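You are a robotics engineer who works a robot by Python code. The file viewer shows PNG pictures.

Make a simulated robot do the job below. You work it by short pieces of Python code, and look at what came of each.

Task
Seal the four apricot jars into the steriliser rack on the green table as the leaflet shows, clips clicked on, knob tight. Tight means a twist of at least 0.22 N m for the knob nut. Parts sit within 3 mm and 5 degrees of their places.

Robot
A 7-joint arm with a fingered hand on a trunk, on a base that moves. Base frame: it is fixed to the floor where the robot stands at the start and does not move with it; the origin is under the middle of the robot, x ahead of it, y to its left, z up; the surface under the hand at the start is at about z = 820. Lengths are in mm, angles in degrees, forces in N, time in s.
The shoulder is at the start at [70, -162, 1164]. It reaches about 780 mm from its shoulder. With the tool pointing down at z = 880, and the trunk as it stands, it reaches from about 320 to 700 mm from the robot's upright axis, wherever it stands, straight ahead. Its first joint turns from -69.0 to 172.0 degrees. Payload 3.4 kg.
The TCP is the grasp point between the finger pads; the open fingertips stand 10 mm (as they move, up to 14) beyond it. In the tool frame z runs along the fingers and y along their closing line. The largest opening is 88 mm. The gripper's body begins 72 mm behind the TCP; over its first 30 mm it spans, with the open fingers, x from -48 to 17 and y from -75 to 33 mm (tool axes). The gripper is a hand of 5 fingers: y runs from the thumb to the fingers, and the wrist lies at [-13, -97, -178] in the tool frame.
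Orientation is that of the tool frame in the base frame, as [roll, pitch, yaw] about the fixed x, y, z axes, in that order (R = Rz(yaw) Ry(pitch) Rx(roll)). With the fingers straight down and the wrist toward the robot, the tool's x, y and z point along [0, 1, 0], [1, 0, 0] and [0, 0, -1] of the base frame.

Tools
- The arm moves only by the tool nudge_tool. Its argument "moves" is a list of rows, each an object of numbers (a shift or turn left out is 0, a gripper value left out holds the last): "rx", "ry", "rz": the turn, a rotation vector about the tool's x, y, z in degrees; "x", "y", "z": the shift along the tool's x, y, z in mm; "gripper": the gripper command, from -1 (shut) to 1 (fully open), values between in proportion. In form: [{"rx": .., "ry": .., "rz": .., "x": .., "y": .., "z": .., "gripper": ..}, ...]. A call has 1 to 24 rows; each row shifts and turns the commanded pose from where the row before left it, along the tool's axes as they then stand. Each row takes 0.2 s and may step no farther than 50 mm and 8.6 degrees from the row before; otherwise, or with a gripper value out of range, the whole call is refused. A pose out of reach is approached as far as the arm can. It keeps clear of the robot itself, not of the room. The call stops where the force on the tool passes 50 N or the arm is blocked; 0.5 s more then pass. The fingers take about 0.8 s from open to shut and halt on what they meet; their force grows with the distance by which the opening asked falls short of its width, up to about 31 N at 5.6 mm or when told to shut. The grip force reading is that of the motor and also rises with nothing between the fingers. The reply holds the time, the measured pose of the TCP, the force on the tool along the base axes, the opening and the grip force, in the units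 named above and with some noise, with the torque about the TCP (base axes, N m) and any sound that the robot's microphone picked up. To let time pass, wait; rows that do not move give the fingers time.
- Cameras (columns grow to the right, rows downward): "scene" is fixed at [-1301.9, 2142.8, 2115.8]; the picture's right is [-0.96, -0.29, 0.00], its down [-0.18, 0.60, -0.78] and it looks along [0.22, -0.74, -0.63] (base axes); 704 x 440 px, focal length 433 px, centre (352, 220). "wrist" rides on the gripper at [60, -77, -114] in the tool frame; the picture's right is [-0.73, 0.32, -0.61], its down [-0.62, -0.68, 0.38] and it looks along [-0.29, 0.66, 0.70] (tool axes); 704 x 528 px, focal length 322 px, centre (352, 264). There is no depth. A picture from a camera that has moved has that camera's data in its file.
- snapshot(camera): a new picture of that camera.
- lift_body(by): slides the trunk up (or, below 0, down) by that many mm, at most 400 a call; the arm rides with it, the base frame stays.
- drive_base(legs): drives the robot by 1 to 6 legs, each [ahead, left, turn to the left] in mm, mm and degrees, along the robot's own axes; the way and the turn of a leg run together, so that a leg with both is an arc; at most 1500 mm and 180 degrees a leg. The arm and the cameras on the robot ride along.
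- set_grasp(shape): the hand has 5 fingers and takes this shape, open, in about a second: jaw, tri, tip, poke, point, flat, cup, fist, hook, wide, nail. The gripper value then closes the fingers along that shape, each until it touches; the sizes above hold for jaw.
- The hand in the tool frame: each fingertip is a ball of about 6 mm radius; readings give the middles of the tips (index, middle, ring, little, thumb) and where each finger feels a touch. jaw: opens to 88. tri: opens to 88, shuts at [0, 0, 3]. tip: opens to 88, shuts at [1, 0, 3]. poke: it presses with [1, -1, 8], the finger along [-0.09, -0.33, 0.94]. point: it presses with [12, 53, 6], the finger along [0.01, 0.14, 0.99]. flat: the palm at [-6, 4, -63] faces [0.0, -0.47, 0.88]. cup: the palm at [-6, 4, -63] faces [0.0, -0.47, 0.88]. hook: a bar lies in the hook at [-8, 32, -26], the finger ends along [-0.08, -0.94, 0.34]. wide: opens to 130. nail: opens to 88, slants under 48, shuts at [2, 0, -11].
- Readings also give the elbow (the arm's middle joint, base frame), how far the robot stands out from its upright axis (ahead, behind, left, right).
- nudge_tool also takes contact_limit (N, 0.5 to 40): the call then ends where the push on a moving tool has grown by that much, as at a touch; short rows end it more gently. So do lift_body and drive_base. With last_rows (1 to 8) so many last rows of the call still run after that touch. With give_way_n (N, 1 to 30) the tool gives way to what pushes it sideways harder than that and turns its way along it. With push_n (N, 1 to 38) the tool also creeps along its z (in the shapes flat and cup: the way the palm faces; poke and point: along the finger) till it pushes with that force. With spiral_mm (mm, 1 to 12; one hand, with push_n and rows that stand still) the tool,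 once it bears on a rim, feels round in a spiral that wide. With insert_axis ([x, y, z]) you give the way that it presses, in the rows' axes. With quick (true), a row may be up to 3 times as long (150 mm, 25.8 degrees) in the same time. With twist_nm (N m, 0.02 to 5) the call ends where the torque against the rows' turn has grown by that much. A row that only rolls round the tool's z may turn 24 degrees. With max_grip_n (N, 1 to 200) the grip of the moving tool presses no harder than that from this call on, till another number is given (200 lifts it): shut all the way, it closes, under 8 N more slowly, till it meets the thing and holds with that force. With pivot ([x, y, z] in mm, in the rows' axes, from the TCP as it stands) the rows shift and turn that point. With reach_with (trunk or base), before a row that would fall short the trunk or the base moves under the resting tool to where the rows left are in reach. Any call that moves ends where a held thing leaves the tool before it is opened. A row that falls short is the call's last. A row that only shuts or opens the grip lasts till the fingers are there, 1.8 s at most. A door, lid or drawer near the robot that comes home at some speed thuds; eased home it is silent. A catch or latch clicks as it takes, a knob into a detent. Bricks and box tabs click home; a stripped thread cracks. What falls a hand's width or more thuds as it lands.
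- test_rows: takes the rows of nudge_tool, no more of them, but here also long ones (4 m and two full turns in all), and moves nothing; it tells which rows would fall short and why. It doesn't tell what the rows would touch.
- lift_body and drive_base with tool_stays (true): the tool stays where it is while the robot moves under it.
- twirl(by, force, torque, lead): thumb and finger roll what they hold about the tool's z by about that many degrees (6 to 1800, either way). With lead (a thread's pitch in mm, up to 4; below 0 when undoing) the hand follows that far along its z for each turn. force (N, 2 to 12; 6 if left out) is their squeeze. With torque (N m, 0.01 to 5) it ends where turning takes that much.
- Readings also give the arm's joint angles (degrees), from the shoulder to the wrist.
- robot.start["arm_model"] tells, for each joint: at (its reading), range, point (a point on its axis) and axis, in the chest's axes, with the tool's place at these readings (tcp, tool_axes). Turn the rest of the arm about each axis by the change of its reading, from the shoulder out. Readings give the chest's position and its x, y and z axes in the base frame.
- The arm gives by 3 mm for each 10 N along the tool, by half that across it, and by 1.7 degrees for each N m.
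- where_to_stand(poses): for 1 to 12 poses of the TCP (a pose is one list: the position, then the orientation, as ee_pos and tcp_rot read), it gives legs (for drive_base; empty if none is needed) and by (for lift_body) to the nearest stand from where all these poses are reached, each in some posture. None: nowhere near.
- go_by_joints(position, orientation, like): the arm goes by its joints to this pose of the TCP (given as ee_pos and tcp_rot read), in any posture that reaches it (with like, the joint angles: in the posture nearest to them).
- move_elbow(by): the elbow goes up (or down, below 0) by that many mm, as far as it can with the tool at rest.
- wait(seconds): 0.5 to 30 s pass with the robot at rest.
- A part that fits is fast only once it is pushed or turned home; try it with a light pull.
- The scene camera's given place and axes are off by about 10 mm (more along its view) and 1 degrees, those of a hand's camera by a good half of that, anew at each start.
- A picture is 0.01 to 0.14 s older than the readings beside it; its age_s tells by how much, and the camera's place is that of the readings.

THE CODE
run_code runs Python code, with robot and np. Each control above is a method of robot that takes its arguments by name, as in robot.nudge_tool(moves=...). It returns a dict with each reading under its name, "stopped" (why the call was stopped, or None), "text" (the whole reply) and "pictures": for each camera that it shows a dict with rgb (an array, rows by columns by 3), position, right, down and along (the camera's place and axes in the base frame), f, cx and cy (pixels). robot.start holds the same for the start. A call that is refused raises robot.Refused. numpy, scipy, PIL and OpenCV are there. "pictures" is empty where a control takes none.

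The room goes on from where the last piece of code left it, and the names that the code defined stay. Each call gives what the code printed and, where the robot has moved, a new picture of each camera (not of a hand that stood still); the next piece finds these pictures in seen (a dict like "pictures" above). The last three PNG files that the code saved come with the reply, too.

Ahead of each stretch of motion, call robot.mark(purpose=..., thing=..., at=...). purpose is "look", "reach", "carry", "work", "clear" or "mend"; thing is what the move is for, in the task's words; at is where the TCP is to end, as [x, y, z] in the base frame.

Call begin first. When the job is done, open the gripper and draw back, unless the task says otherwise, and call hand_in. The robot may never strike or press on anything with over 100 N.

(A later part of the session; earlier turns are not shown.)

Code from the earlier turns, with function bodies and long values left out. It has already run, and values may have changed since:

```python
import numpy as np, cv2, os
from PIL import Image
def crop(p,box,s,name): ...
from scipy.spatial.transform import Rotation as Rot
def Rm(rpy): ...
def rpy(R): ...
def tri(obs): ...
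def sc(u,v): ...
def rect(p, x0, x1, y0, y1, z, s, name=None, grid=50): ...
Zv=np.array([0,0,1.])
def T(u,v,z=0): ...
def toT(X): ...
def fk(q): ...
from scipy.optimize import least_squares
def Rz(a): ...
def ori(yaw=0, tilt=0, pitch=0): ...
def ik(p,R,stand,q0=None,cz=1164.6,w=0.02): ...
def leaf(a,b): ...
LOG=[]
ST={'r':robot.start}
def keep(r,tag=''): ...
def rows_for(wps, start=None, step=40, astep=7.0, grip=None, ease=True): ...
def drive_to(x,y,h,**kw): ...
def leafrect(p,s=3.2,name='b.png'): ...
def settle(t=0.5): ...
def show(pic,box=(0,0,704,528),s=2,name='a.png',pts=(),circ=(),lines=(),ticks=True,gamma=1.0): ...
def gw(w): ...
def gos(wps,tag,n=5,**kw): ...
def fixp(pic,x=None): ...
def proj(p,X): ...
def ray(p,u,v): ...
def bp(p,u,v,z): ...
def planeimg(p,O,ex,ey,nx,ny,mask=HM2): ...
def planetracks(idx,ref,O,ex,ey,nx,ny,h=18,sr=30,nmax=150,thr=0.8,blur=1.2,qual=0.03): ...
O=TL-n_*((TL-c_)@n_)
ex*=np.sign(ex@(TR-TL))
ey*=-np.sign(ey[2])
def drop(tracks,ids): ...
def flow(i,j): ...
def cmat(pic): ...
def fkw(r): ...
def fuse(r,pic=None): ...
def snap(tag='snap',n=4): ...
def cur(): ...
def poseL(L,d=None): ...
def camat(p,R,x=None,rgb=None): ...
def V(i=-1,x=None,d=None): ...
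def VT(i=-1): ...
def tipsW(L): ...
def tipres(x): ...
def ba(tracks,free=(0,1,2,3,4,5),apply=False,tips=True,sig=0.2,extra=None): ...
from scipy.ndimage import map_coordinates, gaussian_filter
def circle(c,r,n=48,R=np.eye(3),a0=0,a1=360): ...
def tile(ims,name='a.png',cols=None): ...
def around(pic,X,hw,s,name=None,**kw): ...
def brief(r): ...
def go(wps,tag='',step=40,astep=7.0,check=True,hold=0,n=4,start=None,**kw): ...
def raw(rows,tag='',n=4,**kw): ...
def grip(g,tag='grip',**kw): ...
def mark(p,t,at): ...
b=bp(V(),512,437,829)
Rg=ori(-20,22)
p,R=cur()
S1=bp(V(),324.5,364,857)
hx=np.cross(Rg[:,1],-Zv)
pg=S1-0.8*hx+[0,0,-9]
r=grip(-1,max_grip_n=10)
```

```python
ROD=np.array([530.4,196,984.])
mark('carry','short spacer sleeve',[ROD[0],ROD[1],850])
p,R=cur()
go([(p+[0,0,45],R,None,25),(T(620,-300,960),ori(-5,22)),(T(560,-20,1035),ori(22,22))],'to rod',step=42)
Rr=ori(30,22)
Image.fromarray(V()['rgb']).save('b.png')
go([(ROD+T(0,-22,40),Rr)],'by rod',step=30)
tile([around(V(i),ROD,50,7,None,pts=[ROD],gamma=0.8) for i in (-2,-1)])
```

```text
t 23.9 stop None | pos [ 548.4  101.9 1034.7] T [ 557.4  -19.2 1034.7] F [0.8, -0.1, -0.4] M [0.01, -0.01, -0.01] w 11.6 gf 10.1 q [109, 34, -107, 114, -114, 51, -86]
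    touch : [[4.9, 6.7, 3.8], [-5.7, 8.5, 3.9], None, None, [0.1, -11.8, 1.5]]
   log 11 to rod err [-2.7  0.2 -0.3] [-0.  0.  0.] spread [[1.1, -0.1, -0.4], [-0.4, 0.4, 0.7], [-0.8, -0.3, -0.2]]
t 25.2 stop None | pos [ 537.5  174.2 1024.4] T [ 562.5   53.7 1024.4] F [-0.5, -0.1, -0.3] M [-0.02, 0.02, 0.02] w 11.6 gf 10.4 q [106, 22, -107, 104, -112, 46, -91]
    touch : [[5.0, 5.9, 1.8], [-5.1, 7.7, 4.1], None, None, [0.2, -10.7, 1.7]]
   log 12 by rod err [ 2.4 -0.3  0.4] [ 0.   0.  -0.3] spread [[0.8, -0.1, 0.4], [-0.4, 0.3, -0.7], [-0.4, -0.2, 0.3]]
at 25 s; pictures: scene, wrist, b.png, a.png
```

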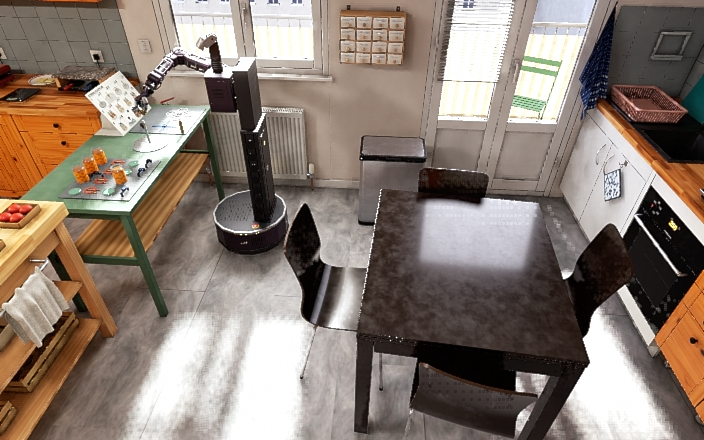

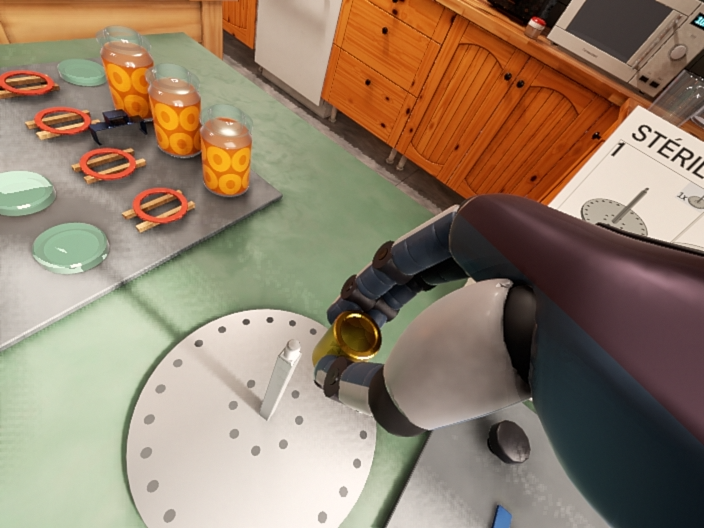

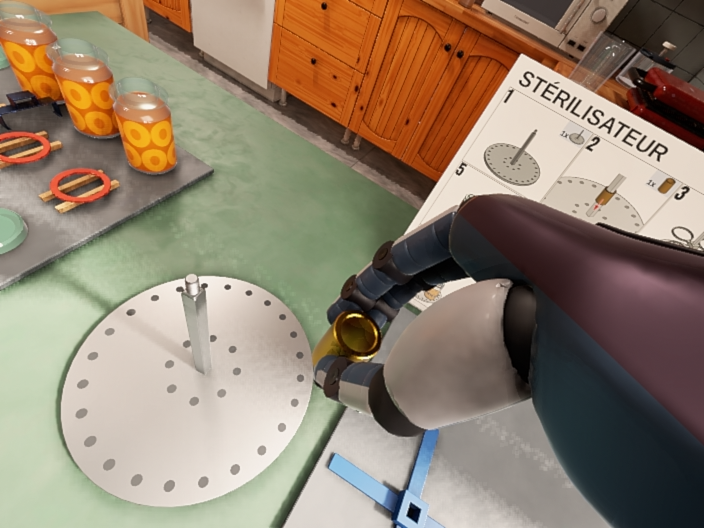

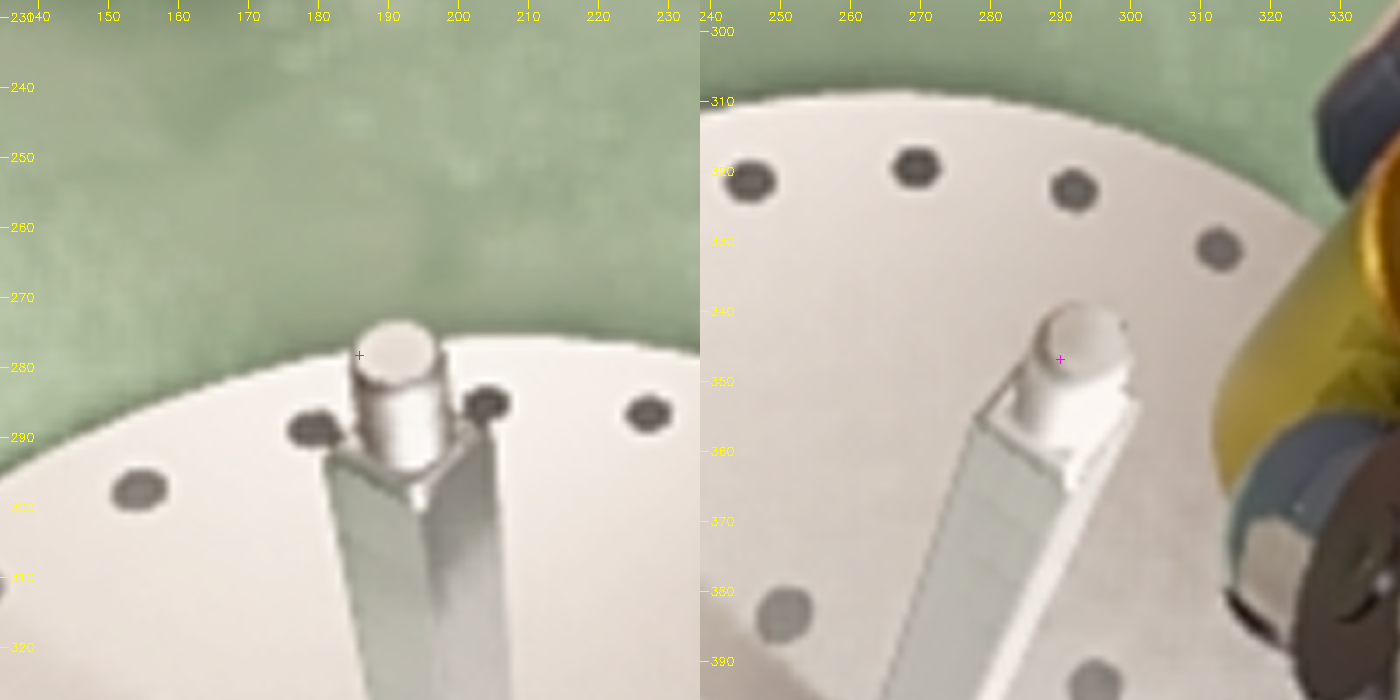

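```python
def blobs(pic,z,c,rmax=108):
    g=cv2.cvtColor(pic['rgb'],cv2.COLOR_RGB2GRAY).astype(np.float32)
    dist=np.linalg.norm(pic['position']-[c[0],c[1],z]); k=int(321*6/dist*3.2)|1
    bg=cv2.morphologyEx(g,cv2.MORPH_CLOSE,cv2.getStructuringElement(cv2.MORPH_ELLIPSE,(k,k)))
    dd=(bg-g)/bg; n,lab,stt,cen=cv2.connectedComponentsWithStats((dd>0.12).astype(np.uint8)); out=[]
    for i in range(1,n):
        x,y,w,h,a=stt[i]
        if a<8 or x<2 or y<2 or x+w>702 or y+h>526: continue
        X=bp(pic,*cen[i],z)
        if np.linalg.norm(X[:2]-c[:2])>rmax: continue
        sub=dd[y-1:y+h+1,x-1:x+w+1]; m=cv2.dilate((lab[y-1:y+h+1,x-1:x+w+1]==i).astype(np.uint8),np.ones((3,3),np.uint8)); pk=np.percentile(sub[m>0],85)
        wgt=np.clip(sub/pk-0.25,0,0.5)*2*m; yy,xx=np.mgrid[y-1:y+h+1,x-1:x+w+1]
        P=bp(pic,xx,yy,z)[...,:2].reshape(-1,2); wv=wgt.ravel(); mu=(P*wv[:,None]).sum(0)/wv.sum(); C=((P-mu).T*wv)@(P-mu)/wv.sum(); ev=2*np.sqrt(np.linalg.eigvalsh(C))
        if ev[0]<2.3 or ev[1]>4.6 or ev[1]/ev[0]>1.22: continue
        out.append((np.array([(xx*wgt).sum(),(yy*wgt).sum()])/wgt.sum(),mu,ev))
    return out
B={i:blobs(V(i),831,ROD) for i in (0,1,11,12)}
print({i:len(B[i]) for i in B},np.median([b[2] for b in B[11]],0))
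HT=[]
for uv,mu,ev in B[0]+B[1]:
    if any(np.linalg.norm(mu-h[0])<7 for h in HT): continue
    t={}
    for i in B:
        dd=[np.linalg.norm(b[1]-mu) for b in B[i]]
        if min(dd)<7: t[i]=B[i][int(np.argmin(dd))][0]
    if len(t)>1: HT.append((mu,t))
TR3=[h[1] for h in HT]
TRK=planetracks([0,1,3,5,6,7,8,9,11,12],3,O-20*ex-20*ey,ex/1.5,ey/1.5,700,520,sr=8,thr=0.88,nmax=90)
x,X,D=ba(TRK+TR3,(0,1,2,3,4,5),apply=True)
H=X[len(TRK):]; c=np.array([530.4,196]); rr=np.linalg.norm(H[:,:2]-c,axis=1); o=rr>60
s=least_squares(lambda y:np.linalg.norm(H[o,:2]-y[:2],axis=1)-y[2],[*c,95],loss='soft_l1',f_scale=0.2); c=s.x[:2]; np.set_printoptions(precision=2); print(s.x,np.abs(s.fun).max(),H[:,2].mean(),H[:,2].std())
ang=np.degrees(np.arctan2(*(H[:,:2]-c).T[::-1])); print(np.sort(ang[o]),np.sort(ang[~o]),np.linalg.norm(H[~o,:2]-c,axis=1))
print(np.linalg.lstsq(np.c_[H[:,:2]-c,np.ones(len(H))],H[:,2],rcond=None)[0]*[57.3,57.3,1])
print(tri([(V(11),191.2,277.7),(V(12),293.3,344.2),(V(0),254.5,213.8),(V(1),302.6,274.8)]))
print(tri([(V(11),180.8,292.5),(V(12),278,355)]),tri([(V(11),194.3,298),(V(12),291.2,363.5)]),tri([(V(11),204.5,289),(V(12),301.5,353)]))
```

```text
{0: 29, 1: 28, 11: 30, 12: 22} [3.7 3.8]
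x [-0.26, -3.83, 11.21, 0.1, 0.23, -0.38, 0.0, 0.0] sd [0.48, 0.53, 1.07, 0.08, 0.07, 0.09] cost 19.6 {0: (73, 0.03), 1: (33, 0.05), 3: (86, 0.03), 5: (51, 0.03), 6: (26, 0.05), 7: (15, 0.04), 8: (9, 0.04), 9: (3, 0.05), 11: (46, 0.03), 12: (25, 0.06)}
[533.71 196.51  91.84] 0.14120639857000583 829.2745420092787 0.2884043936697383
[-168.36 -153.36 -138.36 -123.41 -108.41  -93.39  -78.48  -63.49  -48.45  -33.56  -18.44   11.58   26.53   41.57   56.57   71.52   86.58  101.66  116.55
  131.59  146.64  161.63  176.65] [-138.35  -93.6   -48.37   40.99  131.65  176.64] [30.3  29.84 29.99 30.   29.92 30.02]
[  0.02  -0.17 829.27]
(array([533.83, 196.97, 980.44]), [array([-0.1,  0.4]), array([-0.1, -0.1]), array([-0.2,  0. ]), array([ 0.3, -0.2])])
(array([527.98, 199.9 , 966.41]), [array([ 0.2, -0.2]), array([-0.2,  0.3])]) (array([531.43, 191.6 , 967.06]), [array([-0.,  0.]), array([ 0., -0.])]) (array([539.41, 193.22, 967.84]), [array([ 0.1, -0.1]), array([-0.1,  0.1])])
at 25 s; pictures: none, as the robot has not moved
```

```python
RC=np.array([533.75,196.6,829.3]); PH=11.55
HOLES=np.array([RC+91.85*np.array([np.cos(a),np.sin(a),0]) for a in np.radians(PH+15*np.arange(24))]+[RC+29.97*np.array([np.cos(a),np.sin(a),0]) for a in np.radians(PH+30+45*np.arange(8))])
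def pnp(i=-1,verbose=True,apply=True):
    L=LOG[i]; bl=blobs(V(i),RC[2],RC); P=[];UV=[]
    for uv,mu,ev in bl:
        dd=np.linalg.norm(HOLES[:,:2]-mu,axis=1)
        if dd.min()<5: P.append(HOLES[dd.argmin()]); UV.append(uv)
    if len(P)<3: print('pnp: too few holes',len(P)); return None
    P=np.array(P);UV=np.array(UV)
    def res(d):
        e=(proj(V(i,None,d),P)-UV).ravel()/0.15; e=e/np.sqrt(np.sqrt(1+(e/1.5)**2)); return np.r_[e,d/np.array([1,1,1,.1,.1,.1])]
    s=least_squares(res,L['d']); e=np.linalg.norm(proj(V(i,None,s.x),P)-UV,axis=1)
    if verbose: print('pnp n',len(P),'d',s.x.round(2),'med',np.median(e).round(2),'max',e.max().round(2))
    if apply:
        L['d']=s.x
        if L is LOG[-1] and ST.get('for') is ST['r']: ST['pose']=poseL(L)
    return s.x
pnp(11);pnp(12)
def axR(a):
    a=np.array(a,float); a/=np.linalg.norm(a); x=np.cross([0,1,0],a); x/=np.linalg.norm(x); return np.stack([x,np.cross(a,x),a],1)
def cyl_lines(pic,top,a,r,h,ri=None):
    R=axR(a); a=R[:,2]; bot=top-a*h; v=top-pic['position']; v=v-a*(v@a); dn=np.linalg.norm(v); v/=dn; s=np.cross(a,v); k=r/dn
    ls=[circle(top,r,R=R),circle(bot,r,R=R)]+[np.array([top,bot])+r*(sg*s*np.sqrt(1-k*k)-v*k) for sg in(1,-1)]
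    if ri: ls.append(circle(top,ri,R=R))
    return ls
p9,R9=poseL(LOG[9]); a0=R9.T@Zv; t0=R9.T@(S1-p9); print(a0,t0)
tile([show(VT(i),(300,295,400,395),7,None,lines=cyl_lines(VT(i),t0,a0,10.4,28,7.5),gamma=0.7) for i in (9,12)]+[show(VT(i),(300,295,400,395),7,None,gamma=0.7) for i in (9,12)],'a.png',2)
```

```text
pnp n 30 d [ 0.45 -0.    0.05  0.06 -0.   -0.07] med 0.06 max 0.42
pnp n 22 d [ 0.11 -0.09  0.05  0.04  0.01 -0.01] med 0.06 max 0.16
[ 0.37 -0.   -0.93] [ 3.42  1.   -8.25]
at 25 s; pictures: a.png
```

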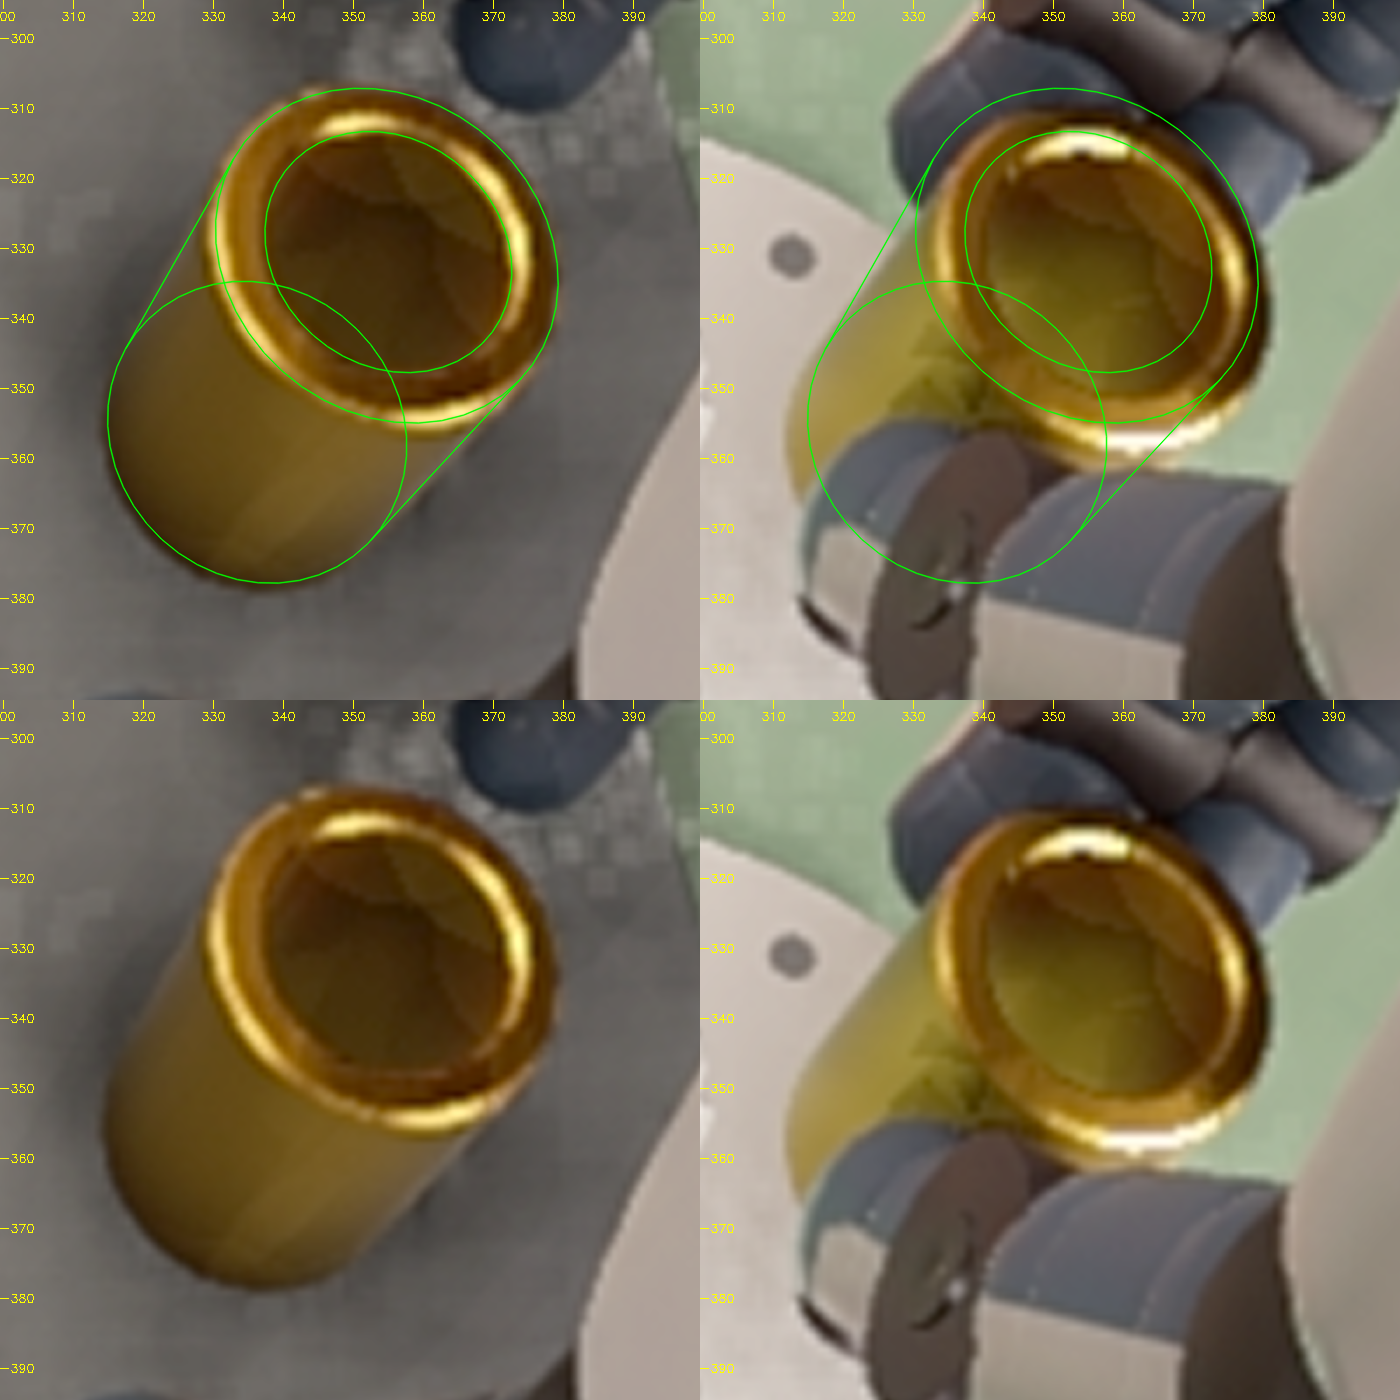

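```python
def edge_search(img,P,N,w=3.0,sig=0.7,pol=None):
    # img float HxWxC ; P,N (n,2) -> offsets, strengths
    ts=np.arange(-w-0.5,w+0.51,0.25); Tn=np.stack([-N[:,1],N[:,0]],1); prof=0
    for o in (-0.8,0,0.8):
        Q=P[:,None,:]+ts[None,:,None]*N[:,None,:]+o*Tn[:,None,:]
        prof=prof+np.stack([map_coordinates(img[...,c],[Q[...,1],Q[...,0]],order=1,mode='nearest') for c in range(img.shape[2])],-1)/3
    dg=prof[:,4:]-prof[:,:-4]; tt=ts[2:-2]
    g=np.linalg.norm(dg,axis=-1) if pol is None else np.maximum(0,dg@np.array(pol,float))
    gw_=g*np.exp(-0.5*(tt/(w*1.0))**2)[None]
    k=gw_.argmax(1); ok=(k>0)&(k<len(tt)-1); k=np.clip(k,1,len(tt)-2); ii=np.arange(len(P))
    a,b,c=g[ii,k-1],g[ii,k],g[ii,k+1]; dk=np.clip(0.5*(a-c)/np.minimum(a-2*b+c,-1e-6),-1,1)
    return tt[k]+0.25*dk,b*ok
def edgefit(views,model,y0,prior,ws=(4,2.5,1.5,1.5),gmin=6,masks=None,chan=None,verbose=True):
    # model(y,pic)-> (X (n,3), tangent (n,3)); prior: sigmas about y0
    y0=np.array(y0,float); y=y0.copy(); prior=np.array(prior,float)
    imgs=[gaussian_filter((v['rgb'].astype(np.float32) if chan is None else chan(v['rgb'].astype(np.float32))),(0.6,0.6,0)) for v in views]
    for w in ws:
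        obs=[]
        for k,v in enumerate(views):
            out=model(y,v); X,Tg=out[:2]; P=proj(v,X); t=proj(v,X+0.05*Tg)-P; t/=np.linalg.norm(t,axis=1,keepdims=True)+1e-9; N=np.stack([t[:,1],-t[:,0]],1)
            off,g=edge_search(imgs[k],P,N,w); ok=(g>gmin)&(P[:,0]>3)&(P[:,0]<700)&(P[:,1]>3)&(P[:,1]<524)
            if len(out)>2: ok&=out[2]
            if masks is not None and masks[k] is not None: ok&=masks[k][np.clip(P[:,1],0,527).astype(int),np.clip(P[:,0],0,703).astype(int)]==0
            obs.append((P+off[:,None]*N,N,ok))
        def res(yy):
            e=np.concatenate([((proj(v,model(yy,v)[0])-Q)*N).sum(1)[ok] for v,(Q,N,ok) in zip(views,obs)])/0.4
            return np.r_[e/np.sqrt(1+(e/1.5)**2)**0.85,(yy-y0)/prior]
        s=least_squares(res,y,x_scale=np.minimum(prior,2),max_nfev=30); y=s.x
    e=np.concatenate([((proj(v,model(y,v)[0])-Q)*N).sum(1)[ok] for v,(Q,N,ok) in zip(views,obs)])
    if verbose: print('fit',y.round(2).tolist(),'sd',np.sqrt(np.diag(np.linalg.inv(s.jac.T@s.jac))).round(2).tolist(),'n',len(e),'med',np.median(np.abs(e)).round(2))
    ST['obs']=obs
    return y
def arc(c,r,R,a):
    e=np.stack([np.cos(a),np.sin(a),0*a],1)@R.T; t=np.stack([-np.sin(a),np.cos(a),0*a],1)@R.T; return c+r*e,t
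def cyl_sil(pic,top,a,r,h,nt=36,nb=24,ns=14,fulltop=False):
    a=np.array(a,float); a/=np.linalg.norm(a); v=top-pic['position']; v=v-a*(v@a); dn=np.linalg.norm(v); v/=dn; s=np.cross(a,v); R=np.stack([v,s,a],1); al=np.arccos(-min(r/dn,0.999)); bot=top-a*h
    parts=[arc(top,r,R,np.linspace(-al,al,nt)),arc(bot,r,R,np.linspace(al,2*np.pi-al,nb))]
    for sg in(1,-1):
        e=np.cos(al)*v+sg*np.sin(al)*s; parts.append((top+r*e-np.linspace(0.05,0.95,ns)[:,None]*h*a,np.tile(-sg*a,(ns,1))))
    return np.vstack([p[0] for p in parts]),np.vstack([p[1] for p in parts])
def polymask(*polys):
    m=np.zeros((528,704),np.uint8)
    for p in polys: cv2.fillPoly(m,[np.array(p,np.int32)],1)
    return m
def tiltv(a0,t1,t2): R=axR(a0); v=R[:,2]+np.radians(t1)*R[:,0]+np.radians(t2)*R[:,1]; return v/np.linalg.norm(v)
yel=lambda im:np.stack([(im[...,0]-im[...,2])/(im[...,0]+im[...,2]+20)*200],-1)
y9=edgefit([VT(9)],lambda y,v:cyl_sil(v,y[:3],a0,y[3],y[4]),[*t0,10.4,28],[.3,.3,.3,1,2],chan=yel)
thumbm=polymask([(312,368),(322,354),(345,354),(352,360),(385,361),(385,400),(310,400)])
m12=lambda y,v:cyl_sil(v,y[:3]+9*tiltv(a0,*y[3:5]),tiltv(a0,*y[3:5]),y9[3],y9[4])
c9=y9[:3]-9*a0; print(c9)
y12=edgefit([VT(12)],m12,[*(c9+[0,-1.5,0]),-4,0],[1.5,1.5,1.0,6,6],chan=yel,masks=[thumbm],ws=(5,4,2.5,1.5,1.5))
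a1=tiltv(a0,*y12[3:5]); t1=y12[:3]+9*a1; print(a1,t1,np.degrees(np.arccos(a1@a0)))
tile([show(VT(9),(300,295,400,395),7,None,lines=cyl_lines(VT(9),y9[:3],a0,y9[3],y9[4],7.5),gamma=0.7),show(VT(12),(300,295,400,395),7,None,lines=cyl_lines(VT(12),t1,a1,y9[3],y9[4],7.5),gamma=0.7)])
```

```text
fit [3.4, 1.06, -8.3, 10.15, 29.84] sd [0.13, 0.16, 0.23, 0.04, 0.25] n 88 med 0.18
[0.09 1.1  0.06]
fit [-0.97, 0.54, 0.37, 4.41, 2.91] sd [0.23, 0.32, 0.41, 0.26, 0.62] n 62 med 0.17
[ 0.3   0.05 -0.95] [ 1.69  0.95 -8.22] 5.271898352563083
at 25 s; pictures: a.png
```

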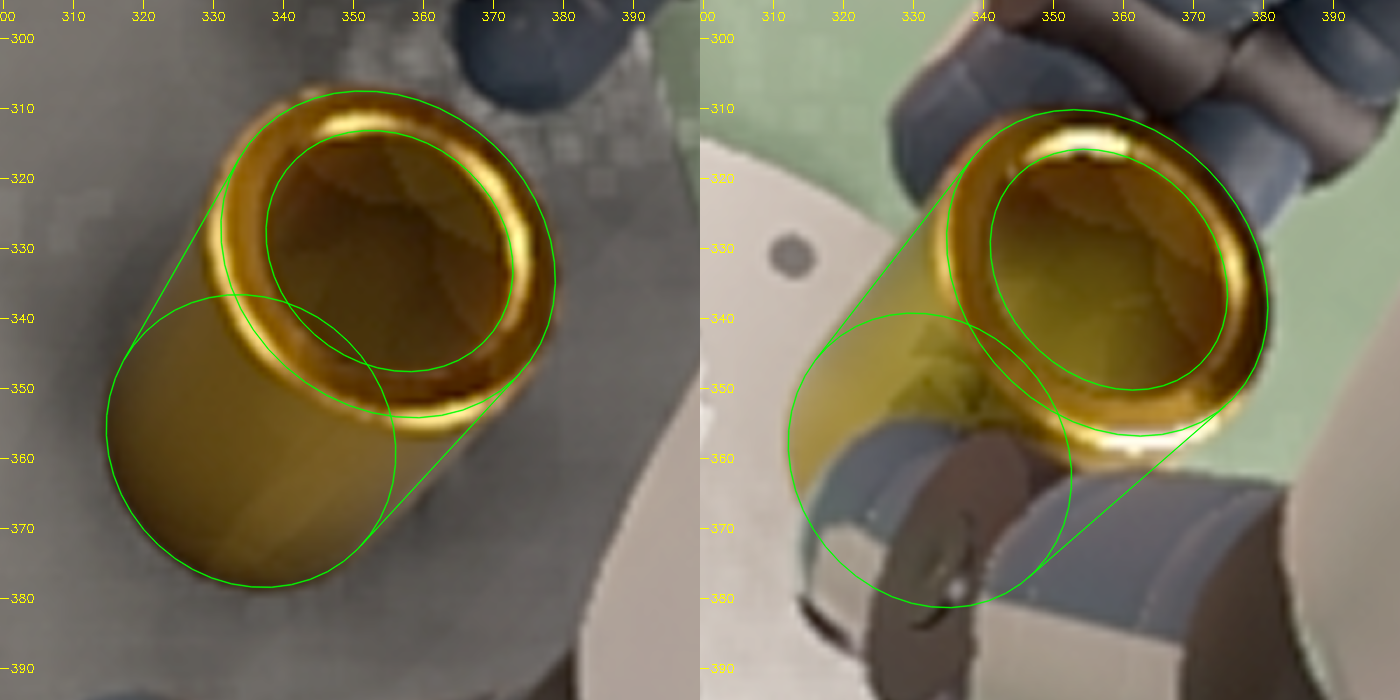

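```python
def level(R,a):
    # smallest turn that makes tool vector a vertical
    w=R@a; ax=np.cross(w,Zv); s=np.linalg.norm(ax)
    return R if s<1e-9 else Rot.from_rotvec(ax/s*np.arctan2(s,w@Zv)).as_matrix()@R
aS=0.7*a1+0.3*a0; aS/=np.linalg.norm(aS); cS=np.array([-0.6,-0.2,-0.5]); bS=cS-20.5*a1
Ri=level(ori(30,22),aS)
tgt=np.array([RC[0],RC[1],987])-Ri@bS; print(tgt)
go([(tgt+[0,0,6],Ri),(tgt,Ri)],'over rod',step=14)
pnp(); p,R=cur(); print('bottom',p+R@bS)
around(V(),p,70,7,'a.png',lines=cyl_lines(V(),p+R@t1,R@a1,10.15,29.8,7.5)+[circle([RC[0],RC[1],980.4],4)],gamma=0.7);
```

```text
[ 534.07  197.08 1007.22]
t 26.3 stop None | pos [ 533.53  196.82 1006.59] T [ 563.49   76.68 1006.59] F [1.2, 0.6, -1.1] M [-0.01, 0.0, 0.01] w 11.7 gf 10.5 q [105, 16, -108, 102, -117, 48, -88]
    touch : [[5.1, 6.1, 3.5], [-7.0, 7.0, 3.2], None, None, [-1.4, -10.4, 1.8]]
   log 13 over rod err [-0.54 -0.26 -0.62] [ 0.03 -0.09  0.18] spread [[0.3, -0.3, 1.0], [-0.3, 1.0, -0.7], [0.0, -0.7, -0.4]]
pnp n 19 d [ 0.37  0.27  0.28  0.05 -0.   -0.04] med 0.05 max 0.18
bottom [533.62 196.64 986.66]
at 26 s; pictures: scene, wrist, a.png
```

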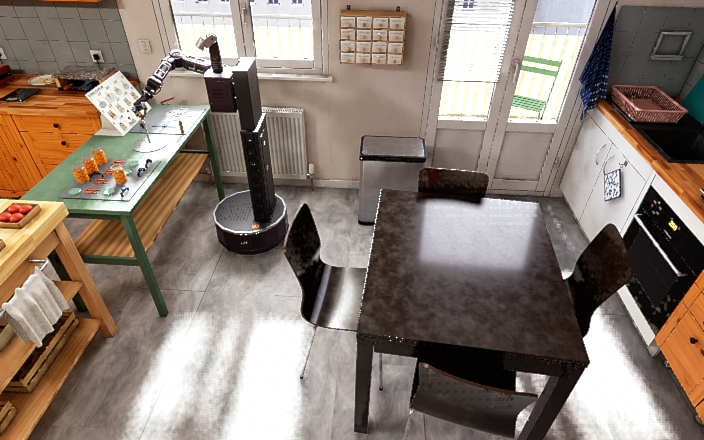

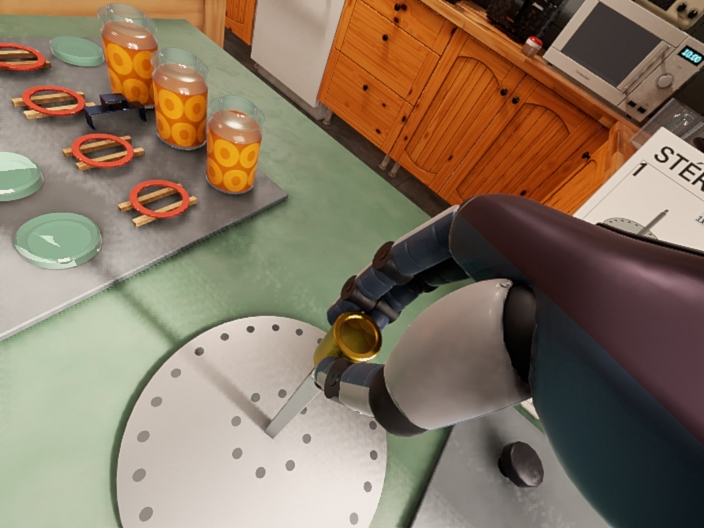

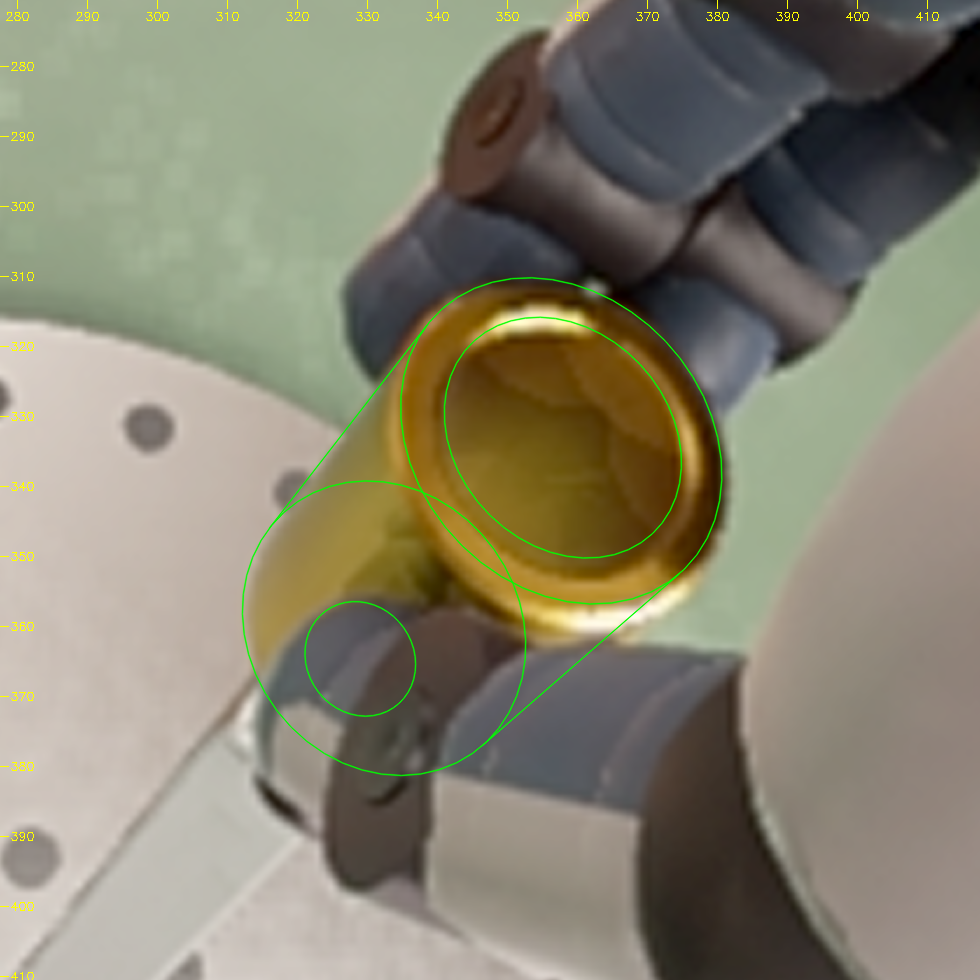

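```python
p,R=cur()
go([(p+[0,0,-45],R)],'thread',step=5,contact_limit=4,hold=2)
pnp(); p,R=cur(); print('bottom',p+R@bS)
around(V(),p,70,7,'a.png',lines=cyl_lines(V(),p+R@t1,R@a1,10.15,29.8,7.5)+[circle([RC[0],RC[1],980.4],4)],gamma=0.7);
```

```text
t 28.6 stop None | pos [535.01 197.21 962.06] T [565.02  76.73 962.06] F [-0.7, 1.9, 0.2] M [0.01, -0.03, 0.03] w 11.7 gf 9.9 q [99, 16, -109, 101, -125, 47, -85]
    mean force : [-1.11, 0.18, -0.11]
    touch : [[4.8, 5.9, 2.6], [-7.5, 6.9, 3.5], None, None, [-0.7, -11.0, 1.7]]
   log 14 thread err [1.11 0.11 0.18] [-0.02  0.02  0.12] spread [[1.5, -0.6, 1.0], [-0.7, 0.6, -0.9], [-0.8, 0.0, -0.1]]
pnp n 19 d [-0.18 -0.09  0.62  0.06  0.03 -0.08] med 0.05 max 0.15
bottom [534.53 196.68 942.46]
at 29 s; pictures: scene, wrist, a.png
```

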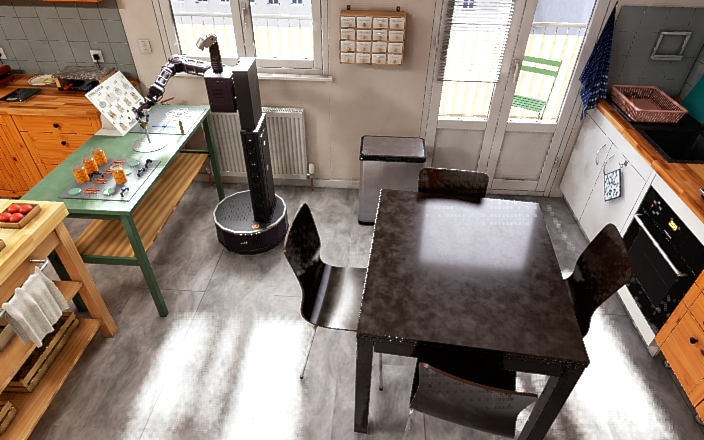

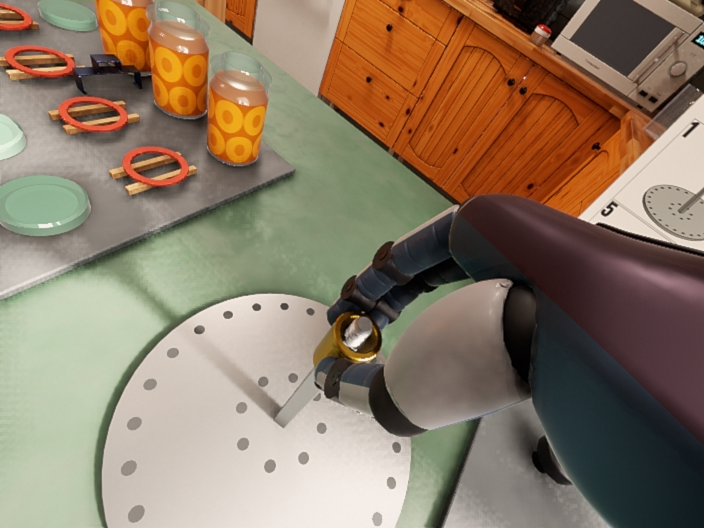

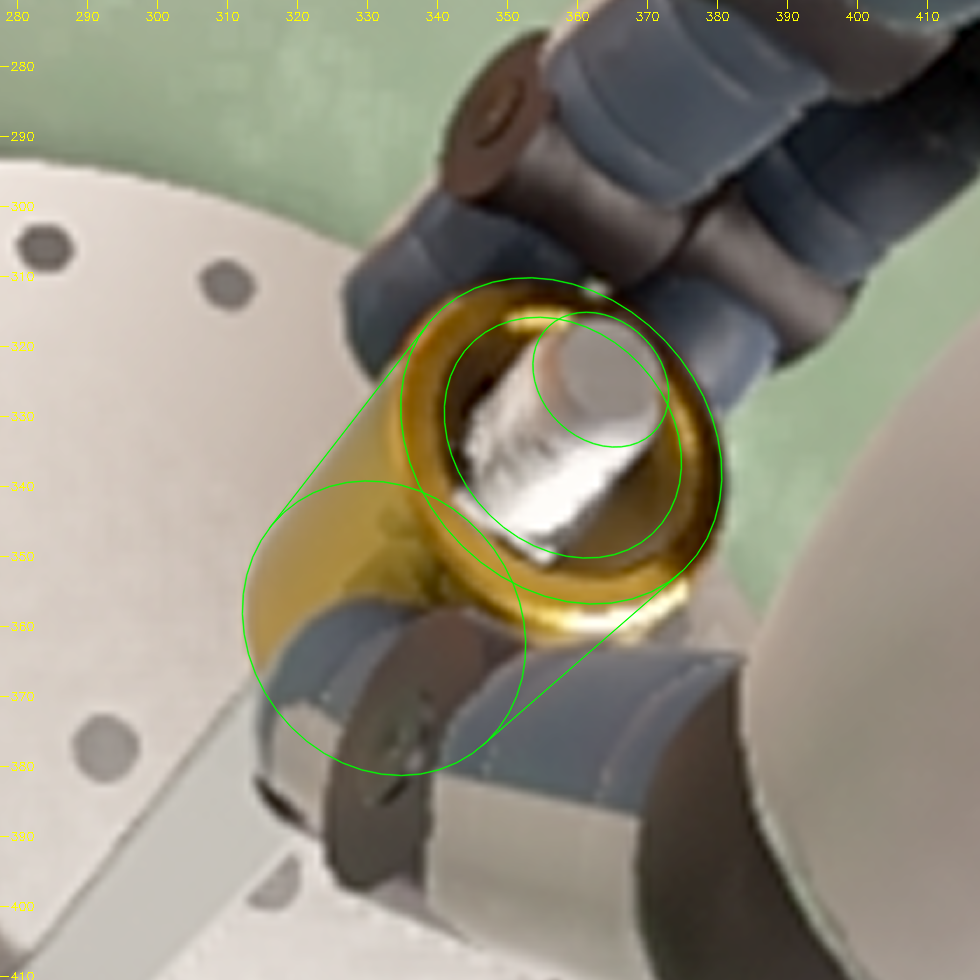

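```python
p,R=cur(); c=p+R@cS; c[:2]+=[-0.6,0]
R2=ori(32,24,0)
print(rpy(R),rpy(R2))
w1=c+[0,0,-25]-R2@cS; w2=np.r_[w1[:2],900]
go([(w1,R2),(w2,R2)],'slide',step=6,contact_limit=6,hold=2)
pnp(); p,R=cur(); print('bottom',p+R@bS)
```

```text
[178.03 -18.6  120.86] [180. -24. 122.]
t 31.6 stop None | pos [534.65 197.55 899.9 ] T [564.74  77.15 899.9 ] F [-2.1, 0.1, -0.5] M [-0.02, -0.01, -0.02] w 12.1 gf 9.6 q [90, 17, -111, 96, -132, 38, -84]
    mean force : [-1.26, 0.58, -0.08]
    touch : [[4.7, 6.0, 3.4], [-6.1, 8.3, 2.5], None, None, [-0.8, -11.0, 2.3]]
   log 15 slide err [ 0.46  0.42 -0.1 ] [-0.2  -0.25 -0.1 ] spread [[0.1, 0.0, 0.2], [0.2, -0.5, 0.3], [-0.3, 0.5, -0.5]]
pnp n 15 d [-0.58 -0.36 -0.    0.06  0.06 -0.01] med 0.05 max 0.15
bottom [532.28 197.95 879.77]
at 32 s; pictures: scene, wrist
```

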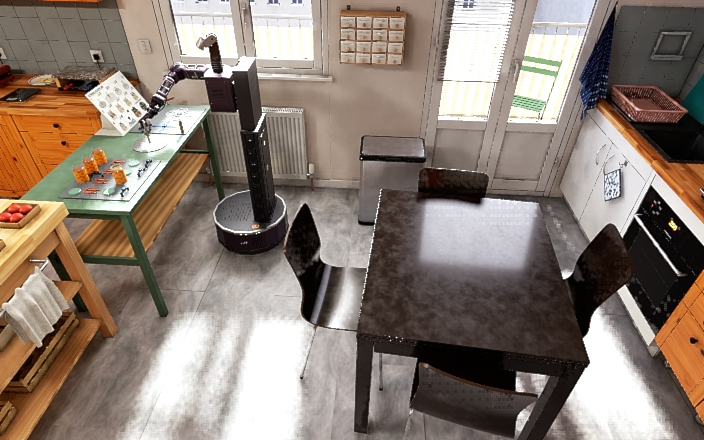

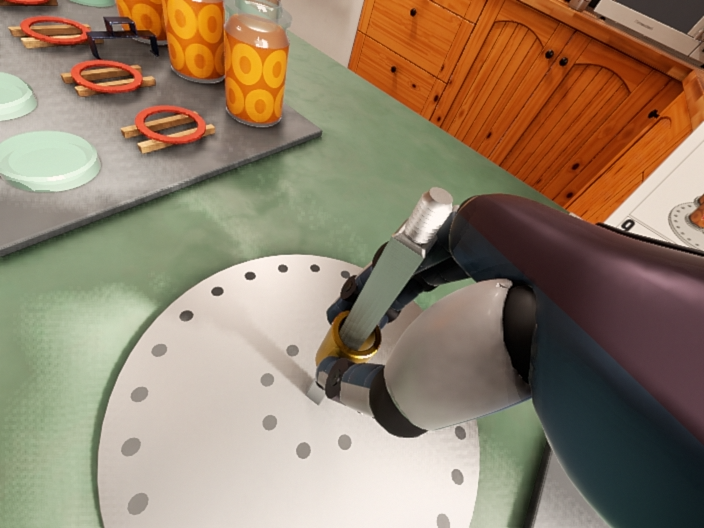

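```python
p,R=cur()
go([(p+[-0.3,0,-45],R,None,7.5),(p+[-0.3,0,-53],R,None,2)],'seat',contact_limit=4,hold=2)
pnp(); p,R=cur(); print('bottom',p+R@bS, 'top',p+R@t1)
```

```text
t 35.0 stop None | pos [534.26 197.47 847.75] T [564.34  77.15 847.75] F [1.7, 0.6, 1.6] M [0.0, 0.0, 0.01] w 13.0 gf 9.6 q [82, 15, -112, 91, -139, 36, -83]
    mean force : [0.06, 0.5, 1.43]
    touch : [[5.9, 5.5, 2.2], [-7.5, 6.9, 2.8], None, None, [-1.7, -11.1, 1.7]]
   log 16 seat err [0.49 0.27 0.85] [-0.07 -0.05  0.06] spread [[0.1, -0.1, 0.4], [0.6, -0.5, 0.1], [-0.8, 0.6, -0.6]]
pnp n 15 d [-0.51 -0.06  0.1   0.08  0.03 -0.05] med 0.06 max 0.1
bottom [531.97 198.17 827.72] top [535.48 196.4  856.06]
at 35 s; pictures: scene, wrist
```

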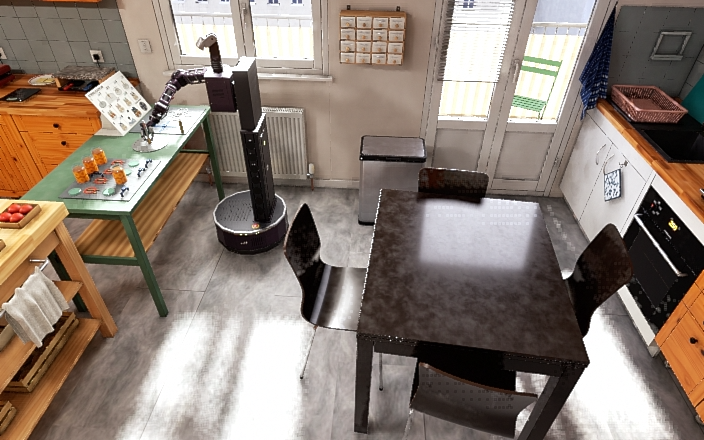

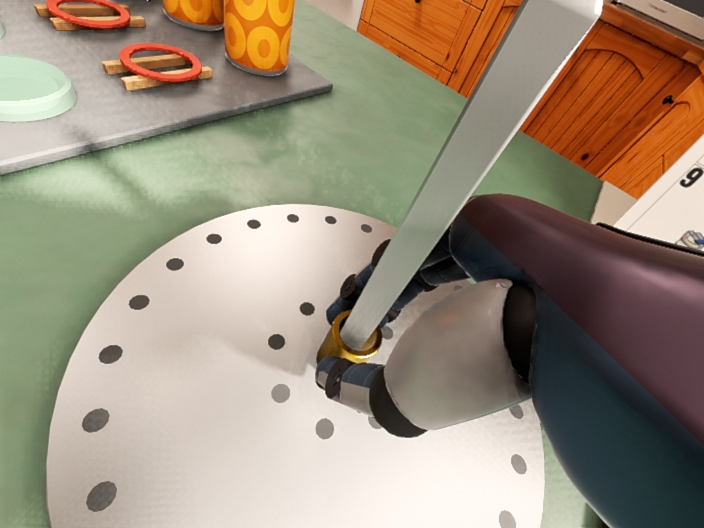

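```python
hub=bp(V(4),155,521,845); print(hub,toT(hub))
p,R=cur(); hx=np.cross(R[:,1],-Zv)
mark('clear','short spacer sleeve',p-45*hx+[0,0,45])
grip(gw(42),'open')
go([(p-15*hx+[0,0,10],R,None,18),(p-50*hx+[0,0,55],R,None,30)],'out')
Image.fromarray(V()['rgb']).save('a.png')
mark('reach','ring holder',hub)
go([(hub+T(0,60,130),ori(12,22))],'to holder')
```

```text
[ 600.49 -213.17  845.  ] [ 540.12 -338.08  845.  ]
t 36.5 stop None | pos [533.94 197.57 847.31] T [564.05  77.32 847.31] F [0.5, 0.2, -0.6] M [0.0, -0.01, 0.05] w 42.5 gf 0.1 q [82, 15, -112, 91, -139, 36, -83]
    mean force : [0.24, 0.19, 0.42]
   log 17 open
   tips [[8.0, 27.0, 3.2], [-7.9, 27.6, 2.9], [-21.9, -6.5, -46.1], [-30.8, -7.7, -53.7], [-0.3, -27.9, 2.2]]
t 37.9 stop None | pos [561.28 154.86 901.67] T [581.49  29.7  901.67] F [-0.7, -0.2, -0.4] M [0.0, -0.01, 0.0] w 42.5 gf 0.1 q [93, 23, -115, 98, -128, 33, -89]
   log 18 out err [ 1.1  -0.1  -1.19] [ 0.07 -0.13 -0.01] spread [[0.8, 0.3, -0.3], [0.1, -0.3, 0.9], [-0.9, -0.1, -0.7]]
t 40.2 stop None | pos [ 587.59 -156.04  975.82] T [ 539.89 -279.52  975.82] F [0.2, -0.2, 0.4] M [-0.01, -0.03, 0.02] w 42.5 gf 0.2 q [113, 77, -123, 120, -109, 39, -118]
   log 19 to holder err [ 0.08 -1.45  0.82] [0.11 0.01 0.1 ] spread [[-0.3, -0.1, -0.2], [0.7, 0.4, 0.8], [-0.5, -0.4, -0.6]]
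at 40 s; pictures: scene, wrist, a.png
```

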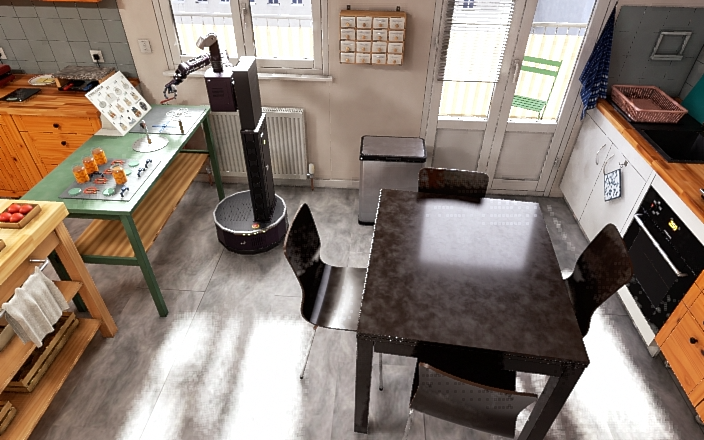

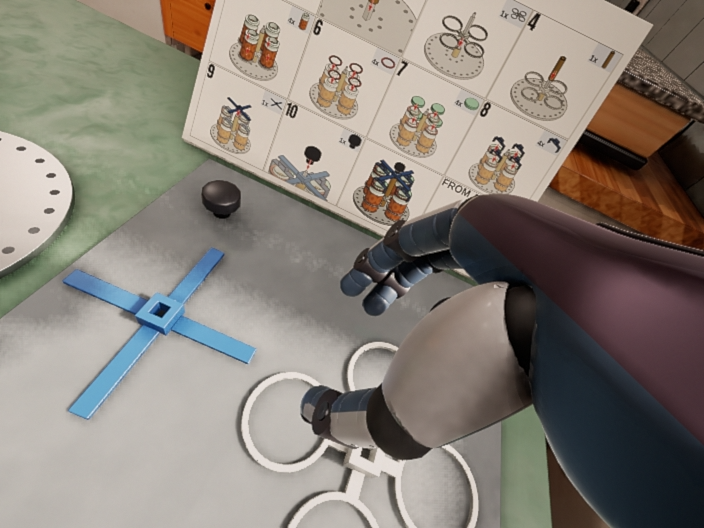

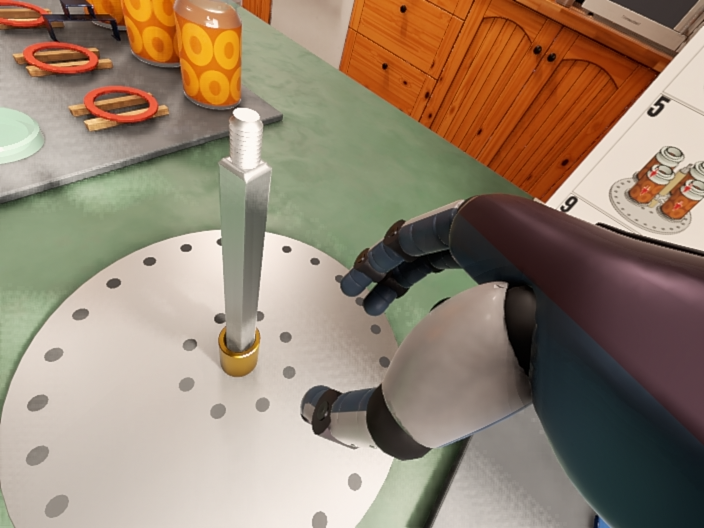

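```python
go([(hub+T(-12,-3,45),ori(11.5,22))],'over hub',step=35)
pnp(18)
def box_lines(c,w,d,z0,z1,yaw):
    R=Rz(yaw); q=np.array([[1,1],[1,-1],[-1,-1],[-1,1],[1,1]])*[w/2,d/2]
    P=lambda z:np.c_[q,np.zeros(5)]@R.T+[c[0],c[1],z]
    return [P(z0),P(z1)]+[np.array([P(z0)[k],P(z1)[k]]) for k in range(4)]
ims=[show(V(18),(190,95,300,215),6,None,lines=box_lines(RC,10,10,857,967,PH)+[circle([RC[0],RC[1],980.4],4)]),
     show(V(18),(190,300,300,400),6,None,lines=box_lines(RC,10,10,857,967,PH)+[circle([RC[0],RC[1],857.3],10.2),circle([RC[0],RC[1],829.3],10.2)])]
tile(ims,'b.png')
around(V(),hub,60,8,'a.png',gamma=1.5);
```

```text
t 41.6 stop None | pos [ 588.25 -218.54  889.45] T [ 527.   -340.68  889.45] F [-1.5, 0.1, 0.1] M [0.01, 0.01, 0.02] w 42.5 gf 0.0 q [103, 82, -127, 111, -109, 25, -131]
   log 20 over hub err [-1.18  0.15 -0.55] [0.18 0.17 0.19] spread [[0.8, -0.6, 0.1], [-0.8, -0.2, 0.1], [0.1, 0.8, -0.3]]
pnp n 19 d [-0.86  0.    0.4  -0.01  0.09  0.  ] med 0.05 max 0.18
at 42 s; pictures: scene, wrist, b.png, a.png
```

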